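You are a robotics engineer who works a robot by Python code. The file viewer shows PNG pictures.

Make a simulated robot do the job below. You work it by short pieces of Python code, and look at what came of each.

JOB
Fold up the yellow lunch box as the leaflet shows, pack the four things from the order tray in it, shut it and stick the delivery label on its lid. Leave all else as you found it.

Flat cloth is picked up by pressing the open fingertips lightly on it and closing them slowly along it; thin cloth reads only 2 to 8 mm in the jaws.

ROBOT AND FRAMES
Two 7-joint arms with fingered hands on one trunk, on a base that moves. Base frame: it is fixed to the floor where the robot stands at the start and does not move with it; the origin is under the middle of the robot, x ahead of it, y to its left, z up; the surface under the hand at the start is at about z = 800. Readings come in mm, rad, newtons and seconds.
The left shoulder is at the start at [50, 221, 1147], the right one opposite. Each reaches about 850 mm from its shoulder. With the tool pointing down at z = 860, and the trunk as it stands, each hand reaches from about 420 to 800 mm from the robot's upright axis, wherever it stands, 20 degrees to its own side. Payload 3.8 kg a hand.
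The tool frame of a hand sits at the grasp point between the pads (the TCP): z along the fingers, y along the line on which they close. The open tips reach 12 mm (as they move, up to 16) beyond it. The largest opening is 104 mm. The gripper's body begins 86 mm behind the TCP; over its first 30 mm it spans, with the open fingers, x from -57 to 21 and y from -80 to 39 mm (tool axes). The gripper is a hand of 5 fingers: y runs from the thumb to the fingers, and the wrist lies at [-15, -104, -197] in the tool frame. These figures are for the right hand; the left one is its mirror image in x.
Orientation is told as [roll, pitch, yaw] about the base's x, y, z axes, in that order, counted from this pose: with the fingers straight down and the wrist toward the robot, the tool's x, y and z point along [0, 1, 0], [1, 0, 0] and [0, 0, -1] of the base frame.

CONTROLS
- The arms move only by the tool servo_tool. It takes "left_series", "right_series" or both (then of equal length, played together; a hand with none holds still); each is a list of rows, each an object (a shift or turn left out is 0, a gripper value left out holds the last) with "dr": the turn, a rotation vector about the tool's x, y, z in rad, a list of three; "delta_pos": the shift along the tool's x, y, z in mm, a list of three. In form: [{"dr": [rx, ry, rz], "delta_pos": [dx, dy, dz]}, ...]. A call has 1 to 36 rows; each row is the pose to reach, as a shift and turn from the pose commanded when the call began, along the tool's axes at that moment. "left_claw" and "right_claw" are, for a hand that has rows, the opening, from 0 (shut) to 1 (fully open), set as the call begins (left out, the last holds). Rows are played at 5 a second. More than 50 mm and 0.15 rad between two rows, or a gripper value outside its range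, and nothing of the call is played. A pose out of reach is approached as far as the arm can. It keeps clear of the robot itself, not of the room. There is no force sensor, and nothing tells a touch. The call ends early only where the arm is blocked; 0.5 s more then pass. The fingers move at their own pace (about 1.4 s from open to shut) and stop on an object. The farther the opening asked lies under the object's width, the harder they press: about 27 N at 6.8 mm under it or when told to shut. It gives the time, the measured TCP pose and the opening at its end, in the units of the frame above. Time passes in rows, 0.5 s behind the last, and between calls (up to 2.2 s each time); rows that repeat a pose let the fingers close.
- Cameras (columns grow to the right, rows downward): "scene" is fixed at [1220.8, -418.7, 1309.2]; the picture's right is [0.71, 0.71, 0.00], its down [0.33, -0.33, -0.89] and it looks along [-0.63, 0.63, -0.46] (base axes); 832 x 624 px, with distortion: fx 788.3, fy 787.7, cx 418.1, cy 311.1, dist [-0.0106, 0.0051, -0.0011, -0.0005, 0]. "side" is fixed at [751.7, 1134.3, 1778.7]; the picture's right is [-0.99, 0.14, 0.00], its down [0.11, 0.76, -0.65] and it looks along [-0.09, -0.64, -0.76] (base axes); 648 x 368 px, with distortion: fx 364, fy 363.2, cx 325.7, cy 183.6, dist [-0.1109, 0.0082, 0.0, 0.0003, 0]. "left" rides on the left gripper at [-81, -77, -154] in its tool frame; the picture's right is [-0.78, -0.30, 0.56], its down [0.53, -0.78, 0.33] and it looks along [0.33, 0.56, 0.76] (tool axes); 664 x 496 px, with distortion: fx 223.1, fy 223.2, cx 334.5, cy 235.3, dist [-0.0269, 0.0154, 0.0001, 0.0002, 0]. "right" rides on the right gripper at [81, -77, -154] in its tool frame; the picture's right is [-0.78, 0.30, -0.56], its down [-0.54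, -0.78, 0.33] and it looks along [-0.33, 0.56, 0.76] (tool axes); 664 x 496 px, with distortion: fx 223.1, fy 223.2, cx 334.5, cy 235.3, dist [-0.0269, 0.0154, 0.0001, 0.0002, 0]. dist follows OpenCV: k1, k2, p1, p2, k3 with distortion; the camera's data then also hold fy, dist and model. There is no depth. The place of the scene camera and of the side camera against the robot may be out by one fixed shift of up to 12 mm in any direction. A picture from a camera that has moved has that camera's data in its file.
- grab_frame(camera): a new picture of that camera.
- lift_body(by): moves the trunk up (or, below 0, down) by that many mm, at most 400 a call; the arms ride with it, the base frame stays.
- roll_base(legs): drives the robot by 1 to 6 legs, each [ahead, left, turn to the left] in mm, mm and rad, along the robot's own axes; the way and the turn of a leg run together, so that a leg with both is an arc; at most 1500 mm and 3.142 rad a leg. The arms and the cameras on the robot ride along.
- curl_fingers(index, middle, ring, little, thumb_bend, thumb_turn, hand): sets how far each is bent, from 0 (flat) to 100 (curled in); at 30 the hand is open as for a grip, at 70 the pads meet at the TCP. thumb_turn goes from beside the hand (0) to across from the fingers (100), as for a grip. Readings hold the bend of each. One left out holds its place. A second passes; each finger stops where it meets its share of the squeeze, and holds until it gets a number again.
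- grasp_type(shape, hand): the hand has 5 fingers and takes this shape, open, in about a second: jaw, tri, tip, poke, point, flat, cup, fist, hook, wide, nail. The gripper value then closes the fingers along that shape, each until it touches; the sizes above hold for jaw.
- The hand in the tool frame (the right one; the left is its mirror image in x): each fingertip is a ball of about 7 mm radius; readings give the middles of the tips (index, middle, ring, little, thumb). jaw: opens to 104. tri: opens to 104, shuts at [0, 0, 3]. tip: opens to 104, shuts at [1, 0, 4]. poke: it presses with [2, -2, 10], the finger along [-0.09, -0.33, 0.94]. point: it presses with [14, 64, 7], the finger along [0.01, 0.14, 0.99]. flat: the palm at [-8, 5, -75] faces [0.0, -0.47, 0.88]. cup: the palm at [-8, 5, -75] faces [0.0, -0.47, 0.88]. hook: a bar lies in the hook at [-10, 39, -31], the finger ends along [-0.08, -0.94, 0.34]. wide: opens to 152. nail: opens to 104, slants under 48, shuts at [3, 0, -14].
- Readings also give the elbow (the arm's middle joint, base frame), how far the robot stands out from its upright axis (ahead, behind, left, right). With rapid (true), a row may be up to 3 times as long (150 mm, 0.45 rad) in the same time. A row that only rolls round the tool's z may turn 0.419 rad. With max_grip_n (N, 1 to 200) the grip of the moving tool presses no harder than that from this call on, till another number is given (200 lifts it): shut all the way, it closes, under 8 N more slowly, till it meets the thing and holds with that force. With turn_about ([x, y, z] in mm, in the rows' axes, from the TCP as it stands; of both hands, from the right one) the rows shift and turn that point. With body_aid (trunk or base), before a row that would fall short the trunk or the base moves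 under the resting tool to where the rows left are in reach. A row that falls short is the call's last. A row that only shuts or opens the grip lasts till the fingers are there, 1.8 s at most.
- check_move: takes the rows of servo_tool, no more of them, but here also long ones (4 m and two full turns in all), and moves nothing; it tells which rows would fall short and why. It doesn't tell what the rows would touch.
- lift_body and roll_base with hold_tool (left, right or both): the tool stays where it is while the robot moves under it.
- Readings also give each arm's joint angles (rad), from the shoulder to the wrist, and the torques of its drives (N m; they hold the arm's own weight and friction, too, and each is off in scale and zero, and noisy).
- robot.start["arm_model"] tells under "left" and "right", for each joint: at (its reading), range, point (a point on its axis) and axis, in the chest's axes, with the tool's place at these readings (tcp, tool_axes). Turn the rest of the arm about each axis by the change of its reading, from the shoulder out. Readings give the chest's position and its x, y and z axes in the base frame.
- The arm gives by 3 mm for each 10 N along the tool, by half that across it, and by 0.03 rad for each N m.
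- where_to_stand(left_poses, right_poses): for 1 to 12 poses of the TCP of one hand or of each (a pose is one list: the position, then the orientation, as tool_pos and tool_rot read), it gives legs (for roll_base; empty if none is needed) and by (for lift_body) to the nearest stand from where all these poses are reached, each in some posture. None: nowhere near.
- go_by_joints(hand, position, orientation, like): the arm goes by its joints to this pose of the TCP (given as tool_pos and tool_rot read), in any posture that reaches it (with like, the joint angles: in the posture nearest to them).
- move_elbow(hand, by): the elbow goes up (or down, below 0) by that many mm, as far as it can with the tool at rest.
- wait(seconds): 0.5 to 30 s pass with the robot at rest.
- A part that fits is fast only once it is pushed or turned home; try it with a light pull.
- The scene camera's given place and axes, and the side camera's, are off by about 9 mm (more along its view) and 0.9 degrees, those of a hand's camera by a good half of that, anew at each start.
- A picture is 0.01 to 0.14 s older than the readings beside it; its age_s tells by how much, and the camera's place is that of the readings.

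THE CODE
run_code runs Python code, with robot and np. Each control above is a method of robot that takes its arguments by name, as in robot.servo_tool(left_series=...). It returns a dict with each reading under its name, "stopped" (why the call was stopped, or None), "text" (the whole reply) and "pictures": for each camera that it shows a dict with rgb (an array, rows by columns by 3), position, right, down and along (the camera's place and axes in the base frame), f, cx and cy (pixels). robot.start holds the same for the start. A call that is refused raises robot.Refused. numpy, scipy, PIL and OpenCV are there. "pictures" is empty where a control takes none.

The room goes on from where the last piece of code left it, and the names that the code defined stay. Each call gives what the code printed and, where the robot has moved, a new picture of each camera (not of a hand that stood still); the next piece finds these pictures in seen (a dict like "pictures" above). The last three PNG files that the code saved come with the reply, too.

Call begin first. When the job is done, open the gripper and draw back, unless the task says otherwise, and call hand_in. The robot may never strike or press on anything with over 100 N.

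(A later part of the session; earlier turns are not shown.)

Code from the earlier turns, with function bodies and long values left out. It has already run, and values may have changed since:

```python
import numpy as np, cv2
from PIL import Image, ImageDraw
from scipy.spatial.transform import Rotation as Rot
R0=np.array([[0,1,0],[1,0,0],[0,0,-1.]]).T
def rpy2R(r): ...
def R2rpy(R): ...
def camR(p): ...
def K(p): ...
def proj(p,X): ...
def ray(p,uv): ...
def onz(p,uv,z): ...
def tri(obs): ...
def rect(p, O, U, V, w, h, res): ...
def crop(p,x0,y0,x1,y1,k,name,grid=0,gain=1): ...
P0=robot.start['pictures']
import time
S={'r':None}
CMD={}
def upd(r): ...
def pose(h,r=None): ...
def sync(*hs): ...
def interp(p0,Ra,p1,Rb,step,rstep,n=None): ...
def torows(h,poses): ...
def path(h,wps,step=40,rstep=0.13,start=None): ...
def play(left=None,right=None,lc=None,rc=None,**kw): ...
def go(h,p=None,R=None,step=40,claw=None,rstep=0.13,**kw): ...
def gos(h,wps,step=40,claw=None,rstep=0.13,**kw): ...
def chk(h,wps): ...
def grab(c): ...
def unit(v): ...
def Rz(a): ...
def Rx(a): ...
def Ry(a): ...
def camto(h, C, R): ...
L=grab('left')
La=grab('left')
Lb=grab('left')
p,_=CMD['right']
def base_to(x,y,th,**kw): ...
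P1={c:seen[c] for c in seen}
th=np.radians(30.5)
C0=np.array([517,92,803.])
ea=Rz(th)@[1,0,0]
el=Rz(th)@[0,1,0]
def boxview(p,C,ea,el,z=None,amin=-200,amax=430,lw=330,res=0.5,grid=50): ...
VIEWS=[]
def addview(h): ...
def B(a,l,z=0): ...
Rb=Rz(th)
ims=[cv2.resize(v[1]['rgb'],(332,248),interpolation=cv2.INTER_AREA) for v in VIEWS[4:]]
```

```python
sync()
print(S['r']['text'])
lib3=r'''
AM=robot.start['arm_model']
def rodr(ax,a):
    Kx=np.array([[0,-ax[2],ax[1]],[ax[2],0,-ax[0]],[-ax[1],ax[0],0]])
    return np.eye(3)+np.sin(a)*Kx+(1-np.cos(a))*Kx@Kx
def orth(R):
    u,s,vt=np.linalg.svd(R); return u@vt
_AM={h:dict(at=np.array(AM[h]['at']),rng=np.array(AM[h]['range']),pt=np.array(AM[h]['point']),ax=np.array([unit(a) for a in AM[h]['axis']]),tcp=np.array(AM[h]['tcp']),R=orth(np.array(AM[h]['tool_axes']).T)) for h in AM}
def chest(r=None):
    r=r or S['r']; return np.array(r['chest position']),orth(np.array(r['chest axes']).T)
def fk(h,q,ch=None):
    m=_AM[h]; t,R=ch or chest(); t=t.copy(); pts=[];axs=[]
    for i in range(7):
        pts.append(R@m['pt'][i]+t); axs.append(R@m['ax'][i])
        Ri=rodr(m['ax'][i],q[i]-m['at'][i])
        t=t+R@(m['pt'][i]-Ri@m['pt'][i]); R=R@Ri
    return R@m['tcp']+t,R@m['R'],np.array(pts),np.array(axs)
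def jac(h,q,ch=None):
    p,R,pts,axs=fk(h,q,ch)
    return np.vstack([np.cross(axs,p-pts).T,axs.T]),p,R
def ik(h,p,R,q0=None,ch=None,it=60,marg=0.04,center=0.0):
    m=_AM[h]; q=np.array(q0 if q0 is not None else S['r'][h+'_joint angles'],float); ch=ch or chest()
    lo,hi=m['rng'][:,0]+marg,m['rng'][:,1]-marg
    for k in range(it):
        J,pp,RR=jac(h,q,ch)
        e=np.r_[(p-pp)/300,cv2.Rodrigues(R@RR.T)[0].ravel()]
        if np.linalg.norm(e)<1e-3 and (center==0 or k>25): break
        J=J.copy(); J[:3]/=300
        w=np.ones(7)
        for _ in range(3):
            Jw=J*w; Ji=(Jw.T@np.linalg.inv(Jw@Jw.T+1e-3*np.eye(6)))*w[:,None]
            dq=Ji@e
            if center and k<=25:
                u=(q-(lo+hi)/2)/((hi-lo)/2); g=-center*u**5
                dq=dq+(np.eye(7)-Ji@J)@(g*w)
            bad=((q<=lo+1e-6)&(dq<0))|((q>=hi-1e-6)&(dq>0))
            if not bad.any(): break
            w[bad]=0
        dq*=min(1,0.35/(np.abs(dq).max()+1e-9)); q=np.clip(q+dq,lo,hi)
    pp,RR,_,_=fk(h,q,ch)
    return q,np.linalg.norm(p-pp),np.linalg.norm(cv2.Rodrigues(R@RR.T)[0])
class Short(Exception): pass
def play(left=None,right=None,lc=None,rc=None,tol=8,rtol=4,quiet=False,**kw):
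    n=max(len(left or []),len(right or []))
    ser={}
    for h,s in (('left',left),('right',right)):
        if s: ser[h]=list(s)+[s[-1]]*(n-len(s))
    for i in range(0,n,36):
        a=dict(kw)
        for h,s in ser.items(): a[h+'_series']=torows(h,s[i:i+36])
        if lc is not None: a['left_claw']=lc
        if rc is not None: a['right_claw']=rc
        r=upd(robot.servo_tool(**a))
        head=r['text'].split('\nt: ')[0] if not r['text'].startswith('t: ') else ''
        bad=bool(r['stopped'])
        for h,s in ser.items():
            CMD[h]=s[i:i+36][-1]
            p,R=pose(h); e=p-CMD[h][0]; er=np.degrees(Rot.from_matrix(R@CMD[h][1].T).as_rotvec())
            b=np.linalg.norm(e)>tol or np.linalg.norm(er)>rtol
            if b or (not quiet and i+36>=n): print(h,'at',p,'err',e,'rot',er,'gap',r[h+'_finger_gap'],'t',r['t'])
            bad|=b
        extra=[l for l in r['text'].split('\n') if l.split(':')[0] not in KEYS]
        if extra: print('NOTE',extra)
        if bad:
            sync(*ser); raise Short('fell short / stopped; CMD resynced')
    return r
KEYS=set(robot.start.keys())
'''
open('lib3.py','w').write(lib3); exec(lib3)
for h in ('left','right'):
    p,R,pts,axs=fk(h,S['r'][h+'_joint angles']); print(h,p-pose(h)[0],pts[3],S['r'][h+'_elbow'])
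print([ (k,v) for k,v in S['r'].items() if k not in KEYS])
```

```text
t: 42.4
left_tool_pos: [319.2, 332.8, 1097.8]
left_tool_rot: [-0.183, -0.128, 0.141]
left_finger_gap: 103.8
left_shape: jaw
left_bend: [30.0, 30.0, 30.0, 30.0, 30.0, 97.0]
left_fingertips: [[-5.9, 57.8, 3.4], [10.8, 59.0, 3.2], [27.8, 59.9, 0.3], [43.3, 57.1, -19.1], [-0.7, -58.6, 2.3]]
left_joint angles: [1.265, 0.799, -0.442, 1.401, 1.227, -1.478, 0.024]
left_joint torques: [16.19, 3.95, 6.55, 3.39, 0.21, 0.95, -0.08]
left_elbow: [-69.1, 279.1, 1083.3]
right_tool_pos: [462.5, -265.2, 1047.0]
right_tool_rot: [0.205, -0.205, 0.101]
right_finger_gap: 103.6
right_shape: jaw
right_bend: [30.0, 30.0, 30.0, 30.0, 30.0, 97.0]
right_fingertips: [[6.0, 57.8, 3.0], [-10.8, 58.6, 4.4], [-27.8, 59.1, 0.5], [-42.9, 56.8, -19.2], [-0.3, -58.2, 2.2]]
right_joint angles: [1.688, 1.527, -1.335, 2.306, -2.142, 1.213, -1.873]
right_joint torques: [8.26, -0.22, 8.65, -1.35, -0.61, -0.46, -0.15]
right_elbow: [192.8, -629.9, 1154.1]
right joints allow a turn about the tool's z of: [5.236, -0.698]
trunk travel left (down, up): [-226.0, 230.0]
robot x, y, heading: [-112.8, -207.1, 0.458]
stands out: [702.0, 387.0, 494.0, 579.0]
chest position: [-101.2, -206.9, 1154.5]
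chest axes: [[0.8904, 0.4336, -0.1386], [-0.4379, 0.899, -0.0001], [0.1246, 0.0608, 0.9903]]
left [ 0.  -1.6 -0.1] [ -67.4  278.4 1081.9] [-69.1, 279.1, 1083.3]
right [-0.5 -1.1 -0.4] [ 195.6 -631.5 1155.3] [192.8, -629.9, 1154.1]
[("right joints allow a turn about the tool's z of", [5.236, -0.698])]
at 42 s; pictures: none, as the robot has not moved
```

```python
from scipy.optimize import least_squares
from scipy import ndimage as ndi
def yellowness(rgb):
    a=rgb.astype(np.float32); return (a[...,0]+a[...,1])/2-a[...,2]
def edgepts(p,thr=None):
    y=yellowness(p['rgb']); m=(y>55)
    lab,n=ndi.label(m); 
    sizes=ndi.sum(m,lab,range(1,n+1)); big=np.isin(lab,1+np.where(sizes>1500)[0])
    cs,_=cv2.findContours(big.astype(np.uint8),cv2.RETR_LIST,cv2.CHAIN_APPROX_NONE)
    pts=np.vstack([c[:,0] for c in cs if len(c)>60]).astype(float)
    H,W=y.shape; pts=pts[(pts[:,0]>6)&(pts[:,1]>6)&(pts[:,0]<W-7)&(pts[:,1]<H-7)]
    ys=cv2.GaussianBlur(y,(0,0),1.2); gx=cv2.Sobel(ys,cv2.CV_32F,1,0);gy=cv2.Sobel(ys,cv2.CV_32F,0,1)
    g=np.c_[gx[pts[:,1].astype(int),pts[:,0].astype(int)],gy[pts[:,1].astype(int),pts[:,0].astype(int)]]
    g/=np.linalg.norm(g,axis=1,keepdims=True)+1e-9
    ts=np.arange(-4,4.01,0.25)
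    sm=ndi.map_coordinates(y,[pts[:,1,None]+g[:,1,None]*ts,pts[:,0,None]+g[:,0,None]*ts],order=1)
    lo=sm[:,:3].mean(1);hi=sm[:,-3:].mean(1)
    fr=np.clip((sm-lo[:,None])/(hi-lo+1e-6)[:,None],0,1); t=4.125-fr.sum(1)*0.25
    ok=(lo<30)&(hi>70)
    return (pts+g*t[:,None])[ok]
names='W D Wf H E e0 e1 e2 e3 Ds S1 Di0 Di1 Si Wl Ll Wt Lt rt Fd d1 d2 d3'.split()
g0=dict(W=126,D=84.5,Wf=123,H=86,E=78,e0=2,e1=6,e2=54,e3=18,Ds=84,S1=89,Di0=81,Di1=77.5,Si=93,Wl=116,Ll=161,Wt=111,Lt=80,rt=18,Fd=78,d1=74,d2=126,d3=156)
def outline(g):
    W,D,Wf,H,E=g['W'],g['D'],g['Wf'],g['H'],g['E']
    P=[(-D-H,12),(-D-H,Wf),(-D-H+g['e0'],Wf),(-D-H+g['e1'],Wf+g['e2']),(-D-H+g['e3'],Wf+E),(-D-3,Wf+E),(-g['Ds'],Wf+E),(-g['Ds'],W+g['S1']),(-g['Di0'],W+g['S1']),(-g['Di1'],W+g['S1']+g['Si'])]
    P+=[(-a,l) for a,l in P[::-1][:-1]]
    a0=D+H; Wl=g['Wl']; 
    P+=[(a0,Wl),(a0+3,Wl+8),(a0+g['d1']*0.17,Wl+g['Fd']*0.36),(a0+g['d1']*0.5,Wl+g['Fd']*0.68),(a0+g['d1'],Wl+g['Fd']),(a0+g['d2'],Wl+g['Fd']),(a0+g['d3'],Wl),(a0+g['Ll'],Wl),(a0+g['Ll'],g['Wt'])]
    at=a0+g['Ll']+g['Lt']; r=g['rt']
    P+=[(at-r+r*np.sin(t),g['Wt']-r+r*np.cos(t)) for t in np.linspace(0,np.pi/2,4)]
    P=np.array(P); return np.vstack([P,P[::-1]*[1,-1]])
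def segdist(X,P):
    A=P;Bv=np.roll(P,-1,0)-P; L2=(Bv**2).sum(1)+1e-9
    d=X[:,None]-A[None]; t=np.clip((d*Bv).sum(2)/L2,0,1); r=d-t[...,None]*Bv
    dd=(r**2).sum(2); i=dd.argmin(1); k=np.arange(len(X))
    return r[k,i],Bv[i]/np.sqrt(L2[i])[:,None],i
def corr(p,c):  # camera correction in the camera's own axes
    R=camR(p); q=dict(p); q['position']=p['position']+R.T@c[:3]
    R2=cv2.Rodrigues(np.array(c[3:6])/1000)[0]@orth(R); q['right'],q['down'],q['along']=R2; return q
ALL=[(h,p) for h,p,_ in VIEWS]+[('scene',P1['scene']),('side',P1['side'])]
EP=[]
for h,p in ALL:
    e=edgepts(p); X=onz(p,e,802); Xb=np.c_[(X-C0)@ea+9,(X-C0)@el-8]
    r,_,_=segdist(Xb,outline(g0)); e=e[np.linalg.norm(r,axis=1)<(45 if h=='side' else 25)]
    e=e[::max(1,len(e)//250)]
    n=cv2.undistortPointsIter(e.reshape(-1,1,2),K(p),np.asarray(p['dist'],float),None,None,(3,50,1e-9)).reshape(-1,2)
    EP.append(np.c_[n,np.ones(len(n))])
cams=['left','right','scene','side']
def unpack(x):
    return x[:4],{c:x[4+6*i:10+6*i] for i,c in enumerate(cams)},dict(zip(names,x[28:28+len(names)])),x[28+len(names):].reshape(-1,6)
def res(x,per=False):
    bp,cc,g,pv=unpack(x); P=outline(g); out=[]
    c_,s_=np.cos(bp[3]/1000),np.sin(bp[3]/1000)
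    for k,((h,p),n) in enumerate(zip(ALL,EP)):
        q=corr(p,cc[h]+pv[k]); d=n@camR(q); t=(bp[2]-q['position'][2])/d[:,2]; X=q['position']+d*t[:,None]
        dx,dy=X[:,0]-bp[0],X[:,1]-bp[1]; Xb=np.c_[c_*dx+s_*dy,-s_*dx+c_*dy]
        r,tn_,i=segdist(Xb,P); sg=np.sign(r[:,0]*tn_[:,1]-r[:,1]*tn_[:,0])
        out.append(sg*np.linalg.norm(r,axis=1)/(t/p['f'])*np.abs(d[:,2]/np.linalg.norm(d,axis=1))**0.5)
    if per: return out
    pri=[cc[c]/np.array([4]*3+[6]*3 if c in('left','right') else [10]*3+[12]*3) for c in cams]
    return np.r_[np.concatenate(out)*0.7,np.concatenate(pri),(pv/np.array([.5]*3+[1.0]*3)).ravel()*3,[(g[k]-g0[k])/4 for k in names]]
cB=C0-9*ea+8*el
x0=np.r_[cB[0],cB[1],802,(th+0.01)*1000,np.zeros(24),[g0[k] for k in names],np.zeros(6*len(ALL))]
t0=time.time()
nf=28+len(names)
f1=lambda y:res(np.r_[y,np.zeros(6*len(ALL))])
sol=least_squares(f1,x0[:nf],loss='soft_l1',f_scale=2,max_nfev=12)
sol=least_squares(f1,sol.x,loss='cauchy',f_scale=0.7,max_nfev=12)
x=np.r_[sol.x,np.zeros(6*len(ALL))]
bp,cc,g,pv=unpack(x); print(time.time()-t0,bp,cc,{k:round(v,1) for k,v in g.items()})
print([(h,len(o),round(np.median(np.abs(o)),2)) for (h,_),o in zip(ALL,res(x,True))])
```

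```text
81.59049773216248 [486.3  98.8 802.3 552.3] {'left': array([-0. ,  2.7, -0.5, -7. , -1.5, -2.7]), 'right': array([-3.9,  4.3, -3.7, -0.3,  3.9,  4.9]), 'scene': array([-1. , -0.8, 13.9, -7.1,  7. ,  0.4]), 'side': array([-2.1,  9. , -7.1,  4.3,  4.8, -5.5])} {'W': np.float64(126.4), 'D': np.float64(85.0), 'Wf': np.float64(125.8), 'H': np.float64(86.5), 'E': np.float64(78.3), 'e0': np.float64(1.9), 'e1': np.float64(5.7), 'e2': np.float64(53.2), 'e3': np.float64(18.1), 'Ds': np.float64(84.9), 'S1': np.float64(89.4), 'Di0': np.float64(81.2), 'Di1': np.float64(78.0), 'Si': np.float64(92.6), 'Wl': np.float64(117.0), 'Ll': np.float64(163.4), 'Wt': np.float64(111.8), 'Lt': np.float64(79.6), 'rt': np.float64(20.8), 'Fd': np.float64(77.6), 'd1': np.float64(70.1), 'd2': np.float64(129.5), 'd3': np.float64(157.7)}
[('left', 267, np.float64(0.28)), ('left', 342, np.float64(0.25)), ('right', 297, np.float64(0.23)), ('right', 270, np.float64(0.35)), ('left', 311, np.float64(0.32)), ('left', 291, np.float64(0.33)), ('left', 273, np.float64(0.41)), ('left', 327, np.float64(0.19)), ('left', 265, np.float64(0.31)), ('right', 314, np.float64(0.29)), ('right', 313, np.float64(0.29)), ('right', 268, np.float64(0.24)), ('right', 312, np.float64(0.12)), ('right', 297, np.float64(0.49)), ('scene', 279, np.float64(0.15)), ('side', 436, np.float64(0.09))]
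at 42 s; pictures: none, as the robot has not moved
```

```python
CC={k:v.copy() for k,v in cc.items()}
def cam(c,src=None): return corr((src or seen)[c],CC[c])
def grab(c): return corr(robot.grab_frame(camera=c)['pictures'][c],CC[c])
C0=np.array([bp[0],bp[1],800.]); th=bp[3]/1000; Rb=Rz(th); ea,el=Rb[:,0],Rb[:,1]
acc=[];
for h,p in ALL:
    if h in('left','scene'):
        O=C0+ea*110+el*20; O[2]=802.3
        a=rect(corr(p,CC[h]),O,-el,-ea,350,300,0.25).astype(float); acc.append(a)
im=Image.fromarray(np.clip((acc[-1]-[90,60,0])*[2,2,2],0,255).astype(np.uint8)); d=ImageDraw.Draw(im)
for l in range(20,-330,-10):
    d.line([(20-l)*4,440,(20-l)*4,450],fill=(0,0,255)); 
    if l%20==0:d.text(((20-l)*4-8,452),str(l),fill=(0,0,255))
for a in range(110,-190,-10):
    d.line([200,(110-a)*4,210,(110-a)*4],fill=(0,0,255)); d.text((212,(110-a)*4-5),str(a),fill=(0,0,255))
im.save('a.png')
FT={}
for b in (0,15,30,45,60,70,85,100):
    r=upd(robot.curl_fingers(index=b,middle=b,ring=b,little=b,thumb_bend=0,thumb_turn=0,hand='right'))
    FT[b]=np.array(r['right_fingertips']); print(b,r['right_bend'],r['right_fingertips'])
robot.curl_fingers(index=0,middle=0,ring=0,little=0,hand='right')
TT={}
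for tt in (0,50,97):
  for b in (0,30,70,100):
    r=upd(robot.curl_fingers(thumb_bend=b,thumb_turn=tt,hand='right')); TT[tt,b]=r['right_fingertips'][4]; print(tt,b,r['right_bend'][4:],TT[tt,b])
```

```text
0 [19.0, 6.0, 0.0, 17.0, 1.0, 70.0] [[9.3, 73.1, -3.9], [-10.2, 97.9, -12.4], [-32.9, 97.2, -25.0], [-48.8, 65.3, -25.1], [41.3, -79.0, -13.4]]
15 [14.0, 15.0, 15.0, 16.0, 5.0, 35.0] [[8.1, 80.7, -8.8], [-11.0, 84.9, -3.5], [-30.4, 81.0, -9.9], [-47.5, 67.5, -27.7], [87.4, -65.8, -46.5]]
30 [30.0, 30.0, 30.0, 30.0, 1.0, 3.0] [[6.1, 59.0, 1.5], [-10.4, 58.2, 4.1], [-28.3, 59.5, -0.2], [-44.4, 56.9, -19.1], [107.1, -46.6, -87.6]]
45 [41.0, 45.0, 45.0, 44.0, 5.0, 0.0] [[5.5, 44.2, 3.8], [-11.5, 40.7, 3.9], [-27.0, 40.8, -0.1], [-42.2, 42.0, -12.5], [107.8, -44.5, -89.3]]
60 [60.0, 60.0, 60.0, 47.0, 5.0, 0.0] [[6.3, 19.4, 4.1], [-10.2, 20.0, 3.9], [-26.7, 20.0, 0.5], [-44.7, 36.1, -11.1], [107.8, -44.5, -89.3]]
70 [70.0, 69.0, 70.0, 57.0, 5.0, 0.0] [[5.7, 7.0, 3.6], [-10.6, 7.7, 4.1], [-26.7, 7.4, -0.5], [-41.4, 21.4, -8.8], [107.8, -44.5, -89.3]]
85 [77.0, 80.0, 81.0, 66.0, 5.0, 0.0] [[5.0, -8.0, -7.0], [-9.6, -12.0, -15.2], [-24.6, -15.4, -20.3], [-40.0, 9.7, -10.0], [107.8, -44.5, -89.3]]
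100 [86.0, 92.0, 93.0, 72.0, 4.0, 0.0] [[4.4, -17.9, -27.2], [-8.7, -17.7, -43.4], [-22.6, -21.3, -48.5], [-40.7, -1.1, -12.1], [107.0, -44.8, -89.4]]
0 0 [4.0, 0.0] [107.0, -44.8, -89.4]
0 30 [29.0, 1.0] [108.5, -28.4, -80.6]
0 70 [77.0, 11.0] [90.5, 14.5, -59.9]
0 100 [100.0, 10.0] [40.5, 41.7, -50.6]
50 0 [22.0, 35.0] [84.5, -61.2, -38.7]
50 30 [32.0, 52.0] [70.7, -56.2, -21.0]
50 70 [33.0, 48.0] [63.2, -17.4, -10.0]
50 100 [98.0, 24.0] [36.7, 34.0, -34.2]
97 0 [20.0, 46.0] [70.9, -67.0, -25.3]
97 30 [31.0, 93.0] [11.0, -61.9, 1.9]
97 70 [32.0, 100.0] [3.4, -16.7, 5.9]
97 100 [77.0, 82.0] [6.6, 16.0, -3.5]
at 68 s; pictures: scene, right, side, a.png
```

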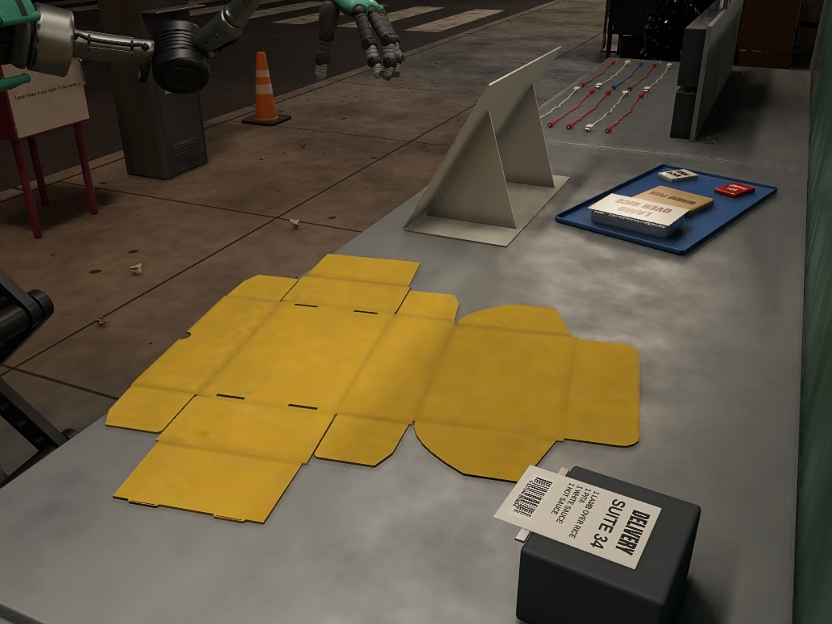

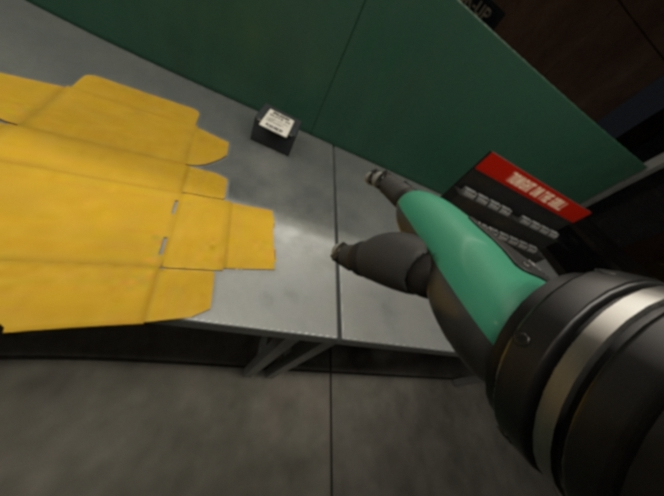

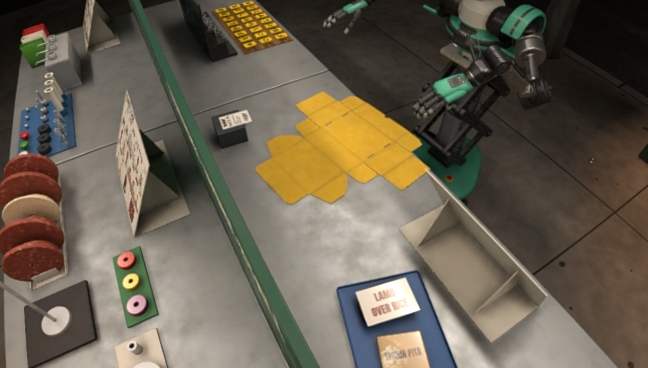

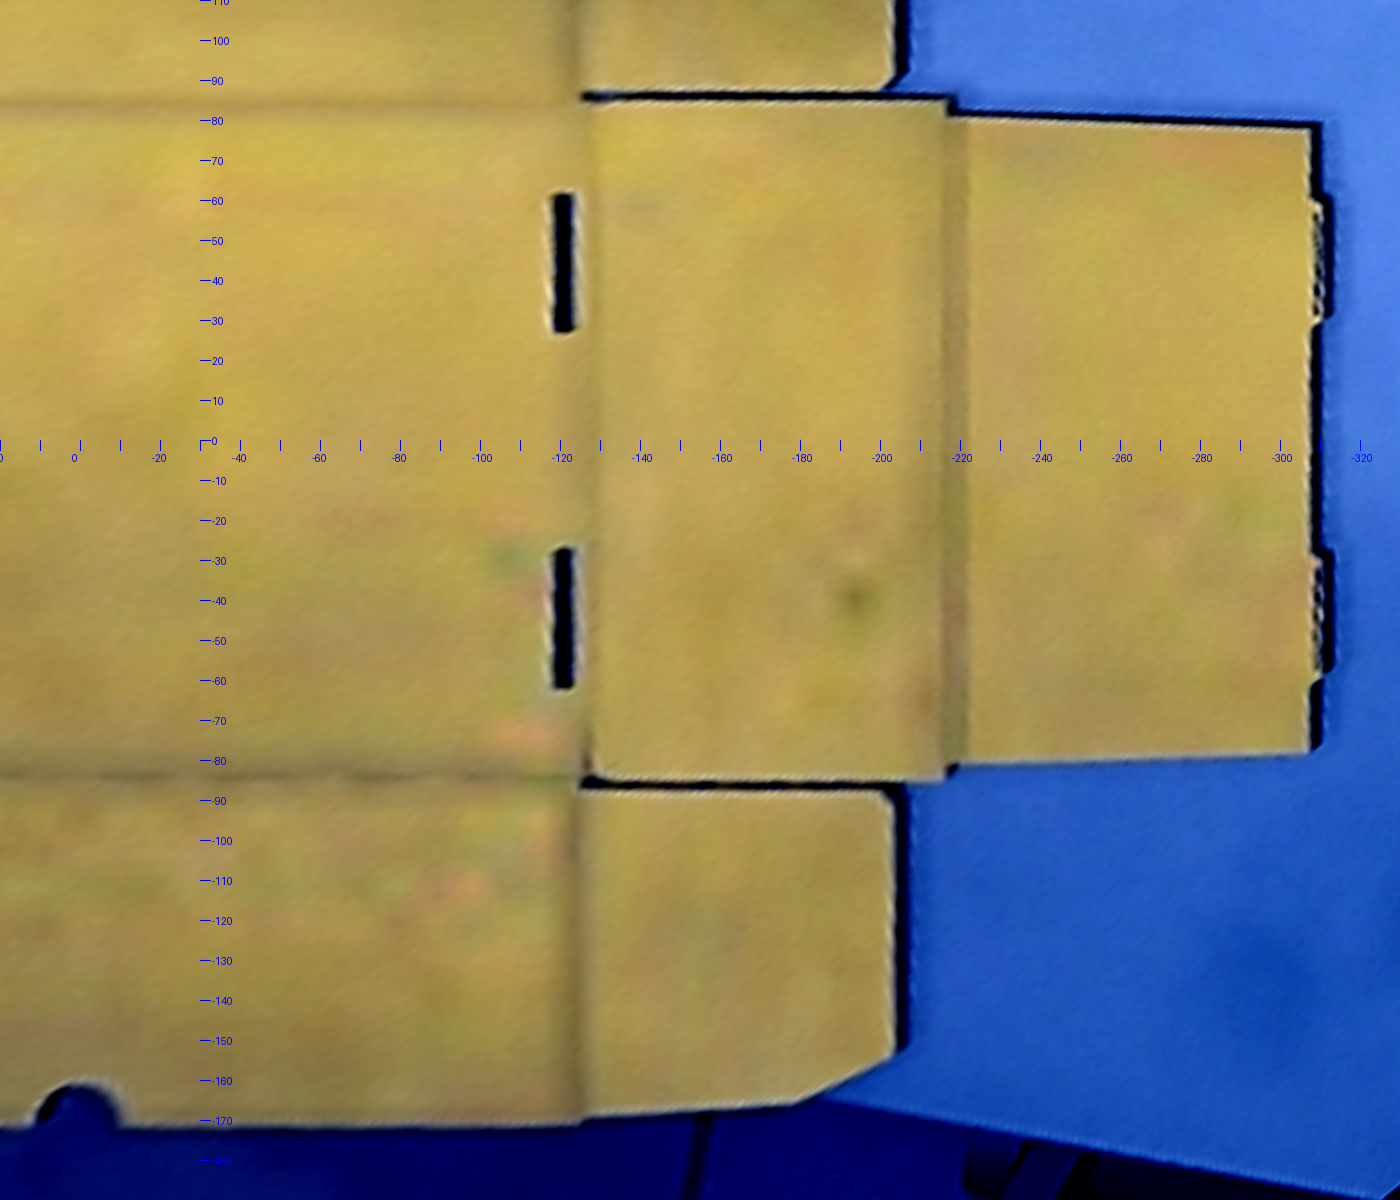

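```python
upd(robot.grasp_type(shape='jaw',hand='right'))
def pre(h,poses,q0=None,verbose=True,ch=None):
    q=np.array(q0 if q0 is not None else S['r'][h+'_joint angles']); worst=(0,0,-1); Q=[]
    for k,(p,R) in enumerate(poses):
        q,e,er=ik(h,p,R,q,ch=ch,center=0.05); Q.append(q)
        if e+er*300>worst[0]+worst[1]*300: worst=(e,er,k)
    if verbose: print(h,'worst',np.round(worst,2).tolist(),'q end',np.round(q,2).tolist())
    return worst,Q
def ck(left=None,right=None,verbose=True):
    n=max(len(left or []),len(right or [])); a={}
    for h,s in (('left',left),('right',right)):
        if s:
            s=list(s)+[s[-1]]*(n-len(s))
            idx=np.unique(np.round(np.linspace(0,n-1,min(n,36))).astype(int)); a[h+'_series']=torows(h,[s[i] for i in idx])
    r=robot.check_move(**a); t=r['text']; ok=t.startswith('every row is in reach')
    if not ok and verbose: print('CHECK:',t[:700])
    return ok
def mv(left=None,right=None,check=True,step=40,rstep=0.13,**kw):
    a={h:path(h,w,step,rstep) for h,w in (('left',left),('right',right)) if w}
    if check and not ck(**a): raise Short('not in reach; nothing moved')
    return play(**a,**kw)
def go(h,p=None,R=None,step=40,claw=None,**kw): return mv(**{h:[(p,R)],h[0]+'c':claw},step=step,**kw)
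def gos(h,wps,step=40,claw=None,**kw): return mv(**{h:wps,h[0]+'c':claw},step=step,**kw)
r=upd(robot.lift_body(by=70)); sync()
go('right',B(-50,-400,280),Rb@R0)
go('left',B(0,-30,150),Rz(np.radians(35))@R0)
ims=[]
for sh in ('jaw','nail','point','poke','flat','hook'):
    upd(robot.grasp_type(shape=sh,hand='left')); r=upd(robot.wait(seconds=1))
    print(sh,r['left_bend'],r['left_fingertips'])
    p=grab('scene'); pt,Rt=pose('left')
    a=rect(p,pt+Rt@[0,-170,-230],Rt[:,1],Rt[:,2],320,280,0.6); im=Image.fromarray(np.clip(a*1.7,0,255).astype(np.uint8)); d=ImageDraw.Draw(im)
    for y in range(-150,150,50):
        for z in range(-200,50,50): d.ellipse([(y+170)/.6-1.5,(z+230)/.6-1.5,(y+170)/.6+1.5,(z+230)/.6+1.5],fill=(255,0,0) if (y,z)!=(0,0) else (0,0,255))
    d.text((5,5),sh); ims.append(np.array(im))
Image.fromarray(np.vstack([np.hstack(ims[:3]),np.hstack(ims[3:])])).save('a.png')
```

```text
CHECK: right hand would fall short: row 5 (row 5: joint 7 at its end (1 is at the shoulder); short by 8.0 mm and 0.017 rad; another posture of the arm reaches the last pose; with body_aid the robot looks for a place from which the rows are in reach)
right fingertips at the last pose, as now bent (base frame): [[701.0, -233.0, 1079.0], [710.0, -248.0, 1078.0], [718.0, -261.0, 1083.0], [724.0, -276.0, 1102.0], [603.0, -300.0, 1081.0]]
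Traceback (most recent call last):
  File "code15", line 26, in <module>
    go('right',B(-50,-400,280),Rb@R0)
    ~~^^^^^^^^^^^^^^^^^^^^^^^^^^^^^^^
  File "code15", line 23, in go
    def go(h,p=None,R=None,step=40,claw=None,**kw): return mv(**{h:[(p,R)],h[0]+'c':claw},step=step,**kw)
                                                           ~~^^^^^^^^^^^^^^^^^^^^^^^^^^^^^^^^^^^^^^^^^^^^
  File "code15", line 21, in mv
    if check and not ck(**a): raise Short('not in reach; nothing moved')
                              ^^^^^^^^^^^^^^^^^^^^^^^^^^^^^^^^^^^^^^^^^^
Short: not in reach; nothing moved
at 71 s; pictures: scene, right, left, side
```

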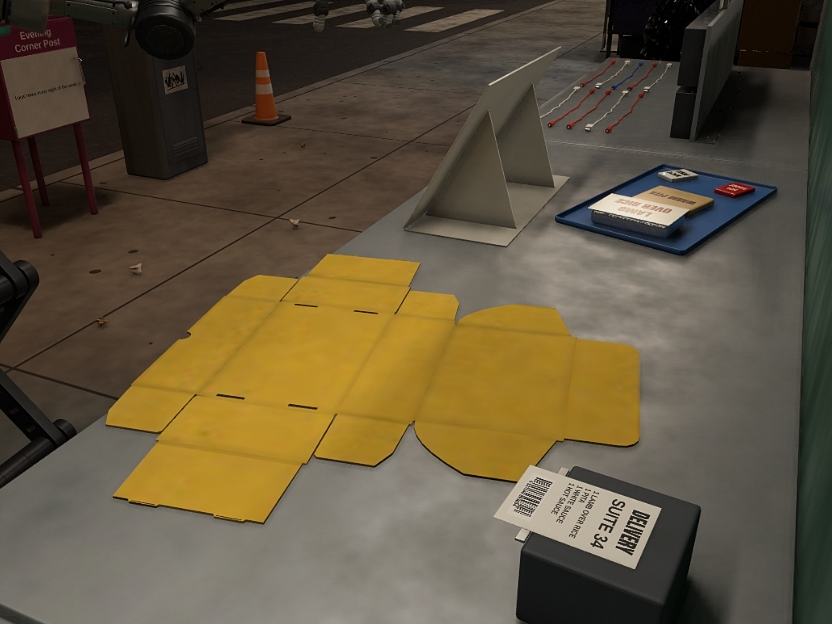

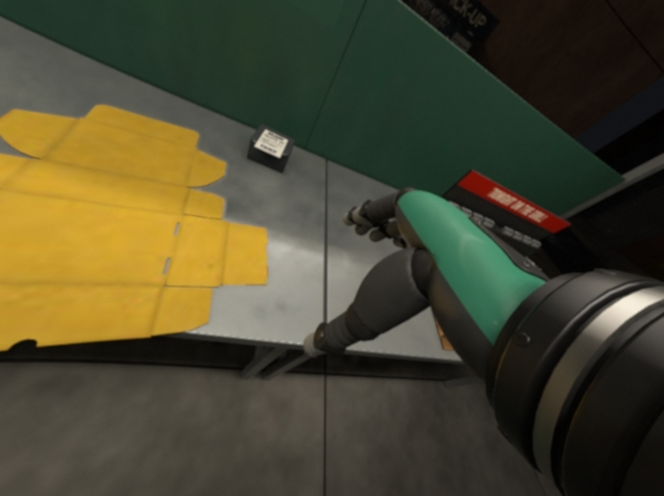

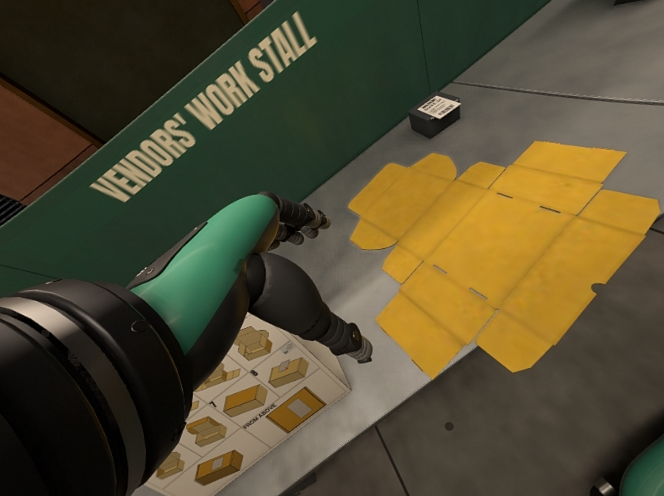

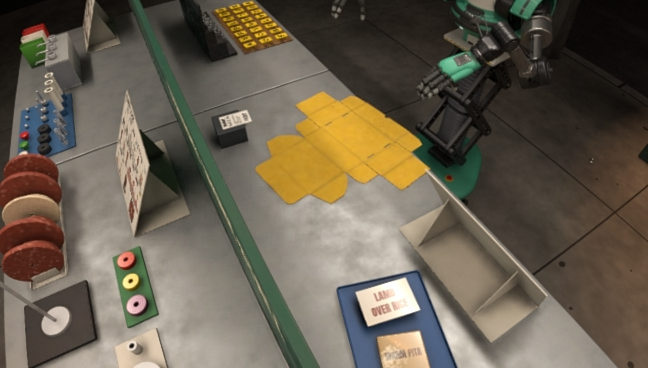

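```python
def gj(h,p,R,like=None):
    a=dict(hand=h,position=[float(v) for v in p],orientation=[float(v) for v in R2rpy(R)])
    if like is not None: a['like']=[float(v) for v in like]
    r=upd(robot.go_by_joints(**a)); sync(h); print(h,r[h+'_tool_pos'],r[h+'_joint angles'],r['text'][:200] if not r['text'].startswith('t:') else '')
    if np.linalg.norm(CMD[h][0]-p)<3: CMD[h]=(np.array(p,float),R)
    return r
pt=B(-100,-380,320); Rt=Rb@Ry(-0.4)@R0
q,e,er=ik('right',pt,Rt,[1.3,0.7,-0.6,1.83,0.93,-1.5,0.7],center=0.05); print(q.round(2).tolist(),e,er)
gj('right',pt,Rt,q)
go('left',B(0,-30,150),Rz(np.radians(35))@R0)
ims=[]
for sh in ('jaw','nail','point','poke','flat','hook'):
    upd(robot.grasp_type(shape=sh,hand='left')); r=upd(robot.wait(seconds=1))
    print(sh,r['left_bend'],r['left_fingertips'])
    p=grab('scene'); pt,Rt=pose('left')
    a=rect(p,pt+Rt@[0,-170,-230],Rt[:,1],Rt[:,2],320,280,0.6); im=Image.fromarray(np.clip(a*1.7,0,255).astype(np.uint8)); d=ImageDraw.Draw(im)
    for y in range(-150,150,50):
        for z in range(-200,50,50): d.ellipse([(y+170)/.6-1.5,(z+230)/.6-1.5,(y+170)/.6+1.5,(z+230)/.6+1.5],fill=(255,0,0) if (y,z)!=(0,0) else (0,0,255))
    d.text((5,5),sh); ims.append(np.array(im))
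Image.fromarray(np.vstack([np.hstack(ims[:3]),np.hstack(ims[3:])])).save('a.png')
```

```text
[0.83, 1.13, -0.44, 1.72, 1.02, -0.95, 0.28] 0.0003540064622468145 0.0
right [599.6, -277.4, 1120.1] [0.855, 1.154, -0.482, 1.721, 1.04, -0.937, 0.298] 
left at [499.9  72.8 953.4] err [-2.2 -0.4  3.4] rot [-0.2  0.4 -0.2] gap 103.8 t 80.2
NOTE ["left joints allow a turn about the tool's z of: [1.047, -0.349]"]
jaw [30.0, 30.0, 30.0, 30.0, 30.0, 97.0] [[-5.9, 57.8, 3.4], [10.8, 59.0, 3.2], [27.8, 59.9, 0.3], [43.3, 57.1, -19.1], [-0.7, -58.6, 2.3]]
nail [31.0, 93.0, 95.0, 96.0, 30.0, 97.0] [[-0.1, 55.9, 3.2], [8.9, -2.8, -47.4], [25.5, -7.3, -55.2], [36.0, -8.2, -61.6], [0.3, -59.6, 1.7]]
point [29.0, 100.0, 100.0, 100.0, 98.0, 87.0] [[-13.8, 63.3, 0.1], [9.0, -6.0, -57.2], [24.9, -8.8, -63.4], [37.1, -9.7, -67.6], [-18.1, 30.9, -27.1]]
poke [71.0, 93.0, 95.0, 96.0, 100.0, 100.0] [[-2.4, 0.0, 2.6], [8.4, -3.9, -47.1], [24.6, -7.5, -54.6], [37.3, -8.0, -62.1], [-6.8, -3.4, -41.2]]
flat [2.0, 0.0, 0.0, 0.0, 71.0, 0.0] [[-11.0, 91.3, -19.4], [10.8, 106.0, -18.9], [33.7, 98.6, -23.9], [54.7, 75.8, -35.5], [-40.9, 56.1, -46.8]]
hook [59.0, 53.0, 58.0, 68.0, 75.0, 14.0] [[-7.7, 33.2, -16.4], [10.9, 37.7, -10.8], [28.0, 30.5, -14.8], [45.7, 20.9, -29.4], [-50.7, 47.9, -41.5]]
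at 96 s; pictures: scene, right, left, side, a.png
```

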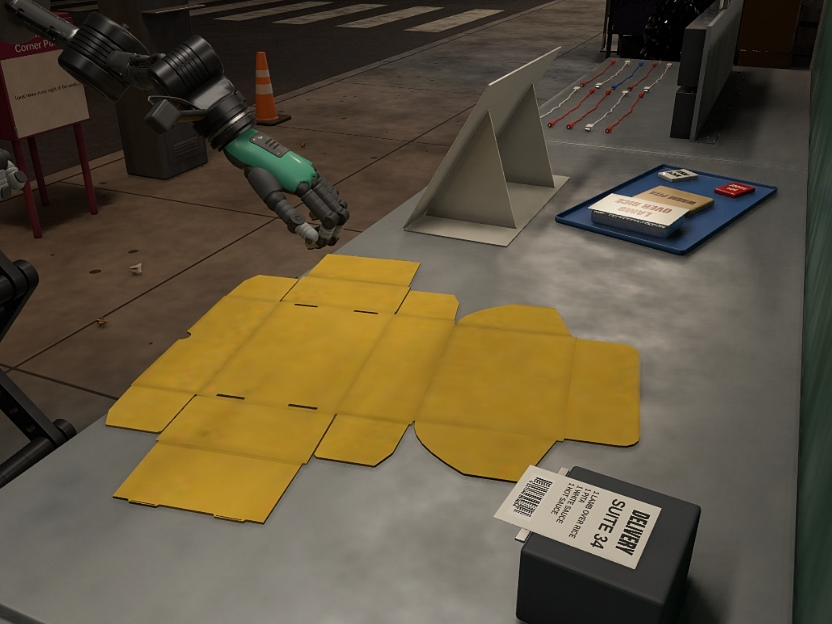

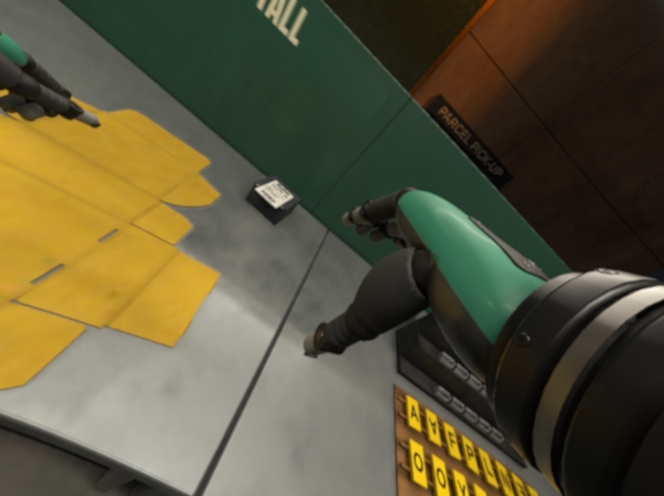

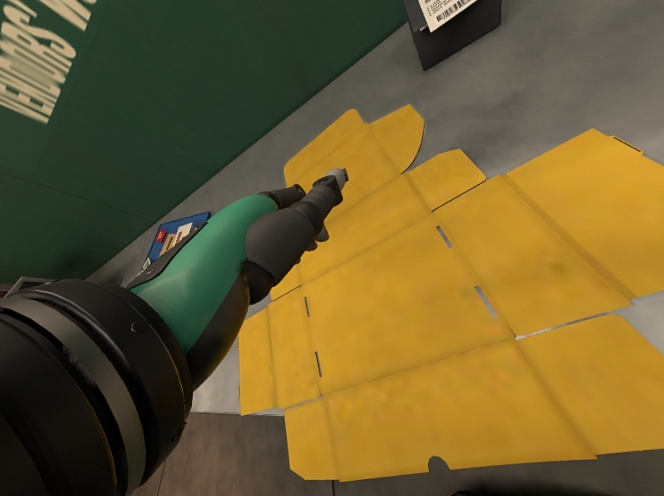

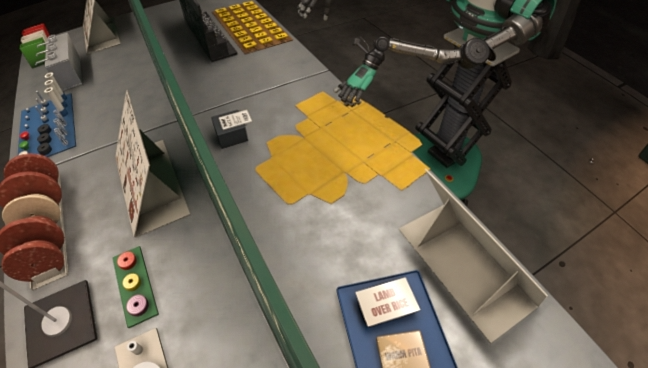

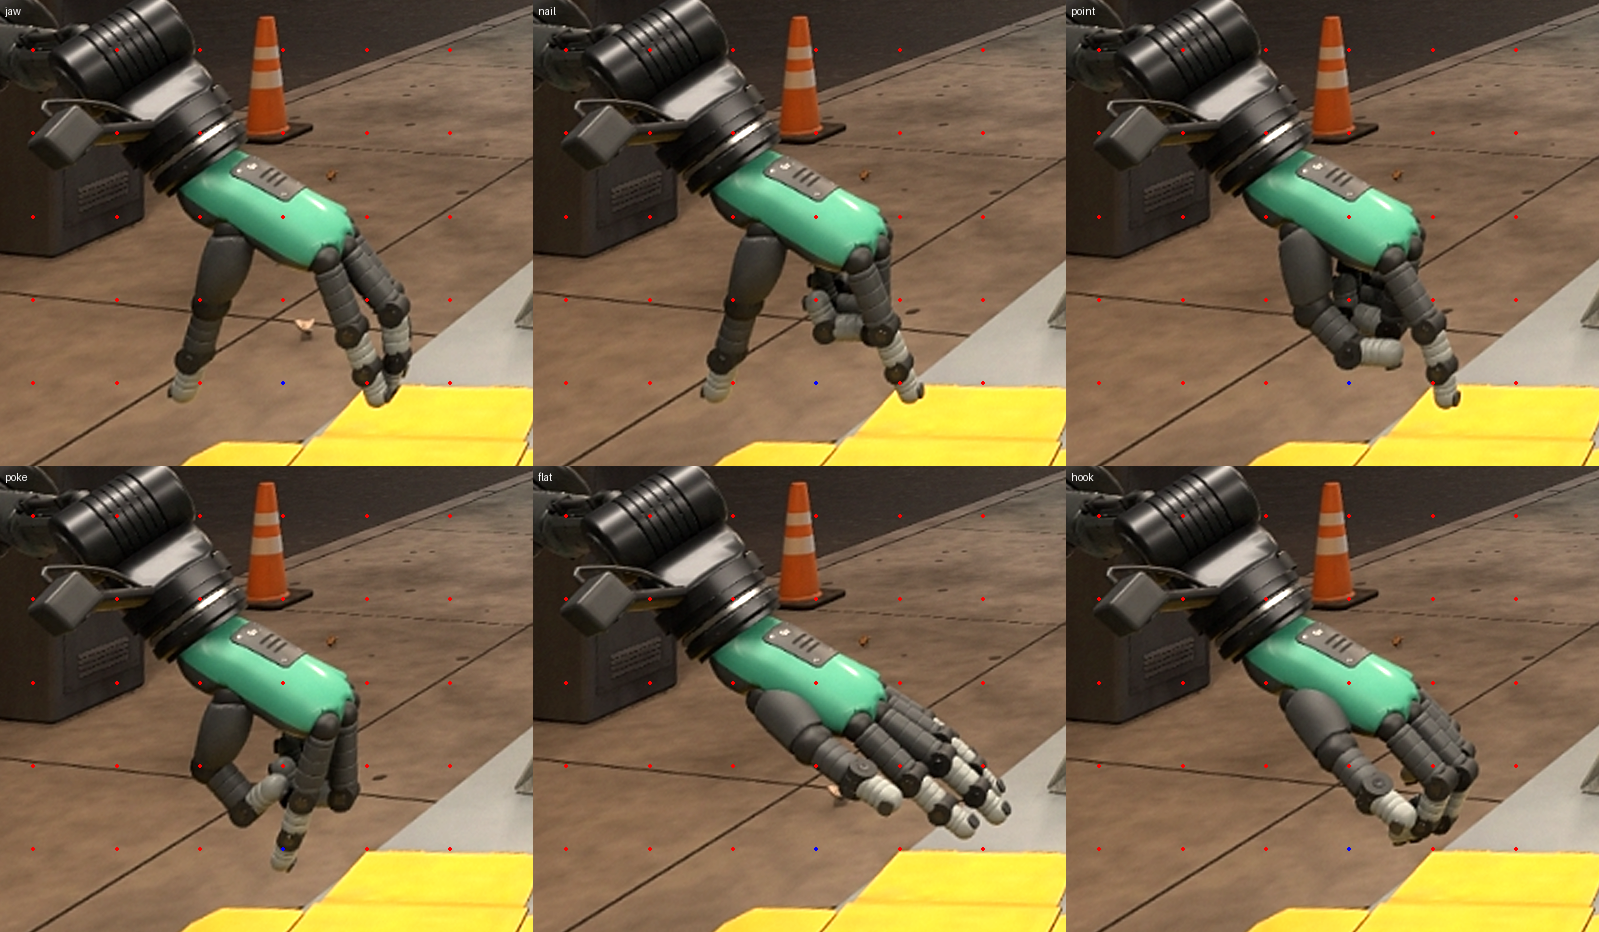

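```python
lib4=r'''
def T4(R=np.eye(3),t=(0,0,0)):
    M=np.eye(4);M[:3,:3]=R;M[:3,3]=t;return M
def ap(M,X): return np.asarray(X,float)@M[:3,:3].T+M[:3,3]
def Rz(a): return rodr(np.array([0,0,1.]),a)
def Rx(a): return rodr(np.array([1.,0,0]),a)
def Ry(a): return rodr(np.array([0,1.,0]),a)
rad=np.radians; deg=np.degrees
def sym(P): return P+[(x,-y) for x,y in P[::-1]]
def ear(s): return [(0,2.5*s),(77,2.5*s),(80,5*s),(80,68.4*s),(55,80.8*s),(0,84.6*s)]
def dust(s): return [(0,2*s),(8,3*s),(28,12*s),(53,35*s),(78,70*s),(78,129.5*s),(0,158*s)]
inner=sym([(0,81.2),(85.5,78),(85.5,60),(89,58),(89,30),(85.5,28)])
PAN={ # parent, hinge origin, outward direction (deg), outline
'base':(None,(0,0),0,[(84.5,127.5),(84.5,-127.5),(-84.5,-127.5),(-84.5,127.5)]),
'F':('base',(-84.5,0),180,sym([(0,125),(86.5,125)])),
'K':('base',(84.5,0),0,sym([(0,125),(86.5,125)])),
'FL':('F',(0,-124),-90,ear(1)),'FR':('F',(0,124),90,ear(-1)),
'KL':('K',(0,124),90,ear(-1)),'KR':('K',(0,-124),-90,ear(1)),
'lid':('K',(86.5,0),0,sym([(0,116.5),(163.4,116.5)])),
'DL':('lid',(0,116.5),90,dust(-1)),'DR':('lid',(0,-116.5),-90,dust(1)),
'T':('lid',(163.4,0),0,sym([(0,111.8),(59,111.8),(69,109),(77,101),(79.6,91)])),
'SL':('base',(0,127.5),90,sym([(0,85),(88.5,85)])),'SR':('base',(0,-127.5),-90,sym([(0,85),(88.5,85)])),
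'pL':('SL',(88.5,0),0,sym([(0,81.2),(6,81.2)])),'pR':('SR',(88.5,0),0,sym([(0,81.2),(6,81.2)])),
'IL':('pL',(6,0),0,inner),'IR':('pR',(6,0),0,inner)}
def frames(st):
    M={'base':T4(Rz(rad(st['yaw']))@Ry(rad(st.get('pitch',0)))@Rx(rad(st.get('roll',0))),(st['x'],st['y'],st.get('z',801.2)))}
    for k,(par,o,d,_) in PAN.items():
        if par:
            a=st.get('I'+k[1],0)/2 if k in('pL','pR','IL','IR') else st.get(k,0)
            M[k]=M[par]@T4(Rz(rad(d))@Ry(-rad(a)),(o[0],o[1],0))
    return M
def poly(k): P=np.array(PAN[k][3],float); return np.c_[P,np.zeros(len(P))]
def PP(k,x,y=0,z=0,st=None): return ap(frames(st or ST)[k],[x,y,z])
def B(a,l,z=0,st=None):
    st=st or ST; return np.array([st['x'],st['y'],800.])+Rz(rad(st['yaw']))@np.array([a,l,z],float)
def toB(X,st=None):
    st=st or ST; return (np.asarray(X,float)-np.array([st['x'],st['y'],800.]))@Rz(rad(st['yaw']))
def RB(yaw=0,pit=0,rol=0,st=None):
    st=st or ST; return Rz(rad(st['yaw']+yaw))@Ry(rad(pit))@Rx(rad(rol))@R0
def overlay(p,st=None,box=None,k=2,name=None,hands=(),gain=1.0,wire=True,grid=0,pts=None):
    st=st or ST; M=frames(st); H,W=p['rgb'].shape[:2]
    if box is None:
        uv=np.vstack([proj(p,ap(M[n],poly(n))) for n in PAN]); uv=uv[uv[:,0]>-9000]
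        box=[int(max(0,uv[:,0].min()-25)),int(max(0,uv[:,1].min()-25)),int(min(W,uv[:,0].max()+25)),int(min(H,uv[:,1].max()+25))]
    im=crop(p,*box,k,None,grid,gain); d=ImageDraw.Draw(im)
    f=lambda X:[tuple(v) for v in (proj(p,X)-box[:2]+.5)*k]
    if wire:
      for n in PAN:
        P=ap(M[n],poly(n))
        for A,Bb in zip(P,np.roll(P,-1,0)):
            m=max(2,int(np.linalg.norm(A-Bb)/4))
            for x,y in f(np.linspace(A,Bb,m)): d.point([(x,y),(x+1,y)],fill=(0,80,255))
    for c in hands:
        for A,Bb,r,nm in c: d.line(f(np.array([A,Bb])),fill=(255,0,255))
    if pts is not None:
        for x,y in f(np.array(pts)): d.ellipse([x-2,y-2,x+2,y+2],outline=(255,0,0))
    if name: im.save(name)
    return im
MCP=np.array([[6,29,-76],[-11,33,-80],[-27,30,-83],[-42,22,-88.]]); FL_=np.array([[45,26,14],[50,30,15],[47,29,15],[37,24,14.]])
def chain(m,tip,Ls,pn,ratio=0.6):
    d=np.linalg.norm(tip-m); u=(tip-m)/d; w=unit(pn-u*(pn@u))
    qs=np.linspace(0,2.0,101); x=Ls[0]+Ls[1]*np.cos(qs)+Ls[2]*np.cos(qs*(1+ratio)); y=Ls[1]*np.sin(qs)+Ls[2]*np.sin(qs*(1+ratio))
    i=np.abs(np.hypot(x,y)-d).argmin(); a=np.arctan2(y[i],x[i]); q=qs[i]
    p1=m+Ls[0]*(np.cos(a)*u+np.sin(a)*w); p2=p1+Ls[1]*(np.cos(a-q)*u+np.sin(a-q)*w)
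    return p1,p2
def handcaps(h,tips):
    s=np.array([1 if h=='right' else -1,1,1]); tips=np.array(tips,float)*s; C=[]
    for i,nm in enumerate(['index','middle','ring','little']):
        u=unit(tips[i]-MCP[i]); p1,p2=chain(MCP[i],tips[i],FL_[i],np.array([0,u[2],-u[1]]))
        C+=[(MCP[i],p1,9.5,nm+'1'),(p1,p2,8.5,nm+'2'),(p2,tips[i],7.2,nm+'3'),(MCP[i],np.array([MCP[i][0]*0.7-4,-35,-122]),14,'palm')]
    m=np.array([6,-28,-105.]); p1,p2=chain(m,tips[4],[56,34,24],np.array([0.3,-1,0.3]),1.0)
    C+=[(m,p1,15,'thumb1'),(p1,p2,10,'thumb2'),(p2,tips[4],8,'thumb3')]
    C+=[(np.array([-15,-58,-151.]),np.array([-15,-104,-197.]),38,'wrist'),(np.array([86,-86,-166.]),np.array([40,-80,-165.]),25,'cam')]
    return [(a*s,b*s,r,n) for a,b,r,n in C]
def caps(h,ps=None,tips=None,q=None):
    p,R=ps or pose(h); tips=S['r'][h+'_fingertips'] if tips is None else tips
    C=[(p+R@a,p+R@b,r,n) for a,b,r,n in handcaps(h,tips)]
    if q is not None:
        pts=fk(h,q)[2]; C+=[(pts[3],pts[5],45,'forearm'),(pts[3],pts[3]+[0,0,1],60,'elbow')]
    return C
def spheres(C):
    X=[];Rr=[];N=[]
    for a,b,r,n in C:
        m=max(2,int(np.linalg.norm(a-b)/5)+1); X.append(np.linspace(a,b,m)); Rr+=[r]*m; N+=[n]*m
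    return np.vstack(X),np.array(Rr),N
def pdist(X,M,k):
    Xl=(X-M[:3,3])@M[:3,:3]; P=poly(k)[:,:2]
    A=P;Bv=np.roll(P,-1,0)-P; d=Xl[:,None,:2]-A[None]; t=np.clip((d*Bv).sum(2)/((Bv**2).sum(1)+1e-9),0,1)
    e=np.sqrt(((d-t[...,None]*Bv)**2).sum(2).min(1))
    y=Xl[:,1:2]; cr=((A[:,1]>y)!=(A[:,1]+Bv[:,1]>y))&(Xl[:,0:1]<Bv[:,0]*(y-A[:,1])/(Bv[:,1]+1e-12)+A[:,0])
    e[cr.sum(1)%2==1]=0
    return np.hypot(e,Xl[:,2])
TN=np.array([0.9385,0.3453,0]); TLV=np.array([-0.3453,0.9385,0]); EDGE=369.
OBS={'leaflet':([430,345,800],[625,785,1070]),'printer':([860,-380,800],[1010,-255,905]),'wall':([1075,-2000,700],[1200,2000,1500]),'table':([EDGE,-2000,740],[1200,2000,800])}
def odist(X,o):
    Y=np.c_[X@TN,X@TLV,X[:,2]]; lo,hi=np.array(o[0]),np.array(o[1]); d=np.maximum(lo-Y,Y-hi)
    return np.linalg.norm(np.maximum(d,0),axis=1)+np.minimum(d.max(1),0)
def clear(C,st=None,lim=12,other=None):
    X,Rr,N=spheres(C); M=frames(st or ST); out={}
    for k in PAN:
        if k[0]=='p': continue
        d=pdist(X,M[k],k)-Rr-1; i=d.argmin()
        if d[i]<lim: out[k]=(round(float(d[i]),1),N[i])
    for k,o in OBS.items():
        d=odist(X,o)-Rr; i=d.argmin()
        if d[i]<(lim if k=='table' else 30): out[k]=(round(float(d[i]),1),N[i])
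    if other is not None:
        X2,R2,N2=spheres(other); d=np.linalg.norm(X[:,None]-X2[None],axis=2)-Rr[:,None]-R2[None]; i,j=np.unravel_index(d.argmin(),d.shape)
        if d[i,j]<35: out['other']=(round(float(d[i,j]),1),N[i],N2[j])
    return out
def tips(h,r=None):
    p,R=pose(h,r); return p+np.array((r or S['r'])[h+'_fingertips'])@R.T
def tipat(h,X,R,i=0,off=None):
    t=np.array(S['r'][h+'_fingertips'][i] if off is None else off,float); return (np.asarray(X,float)-R@t,R)
def shape(h,s,w=0.8):
    upd(robot.grasp_type(shape=s,hand=h)); r=upd(robot.wait(seconds=w)); return r
def curl(h,w=0.8,**kw):
    upd(robot.curl_fingers(hand=h,**kw)); r=upd(robot.wait(seconds=w)); print(h,r[h+'_bend'],r[h+'_fingertips']); return r
def fitst(obs,free,st=None,prior=None):
    # obs: (picture, panel, (x,y), (u,v))
    from scipy.optimize import least_squares
    st=dict(st or ST); x0=np.array([st.get(k,801.2 if k=='z' else 0) for k in free],float)
    def f(x):
        s=dict(st,**dict(zip(free,x))); M=frames(s)
        return np.r_[np.concatenate([proj(p,ap(M[k],[xy[0],xy[1],0]))-uv for p,k,xy,uv in obs]),(x-x0)*0.01]
    so=least_squares(f,x0); st.update({k:round(float(v),1) for k,v in zip(free,so.x)}); print('res',so.fun[:2*len(obs)],{k:st[k] for k in free}); return st
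'''
open('lib4.py','w').write(lib4); exec(lib4)
ST=dict(x=486.3,y=98.8,yaw=31.65)
sc=cam('scene'); print(onz(sc,[(0,975/2),(210/2,836/2),(668/2,503/2),(850/2,378/2)],800)@np.array([TN,TLV]).T)
print(onz(sc,[(808/2,458/2),(1013/2,492/2),(1138/2,354/2),(1588/2,620),(1612/2,200)],800)@np.array([TN,TLV]).T)
lf=corr(P0['left'],CC['left'])
crop(lf,340,40,460,140,6,'b.png',10)
overlay(sc,hands=[caps('left')],box=[90,20,720,540],name='a.png')
```

```text
[[ 364.2 -428.1]
 [ 369.2 -294.7]
 [ 355.9  227.1]
 [ 356.   586.3]]
[[ 415.7  367.9]
 [ 606.4  369. ]
 [ 598.2  785.7]
 [1075.5 -275.1]
 [1055.7  834.1]]
at 96 s; pictures: b.png, a.png
```

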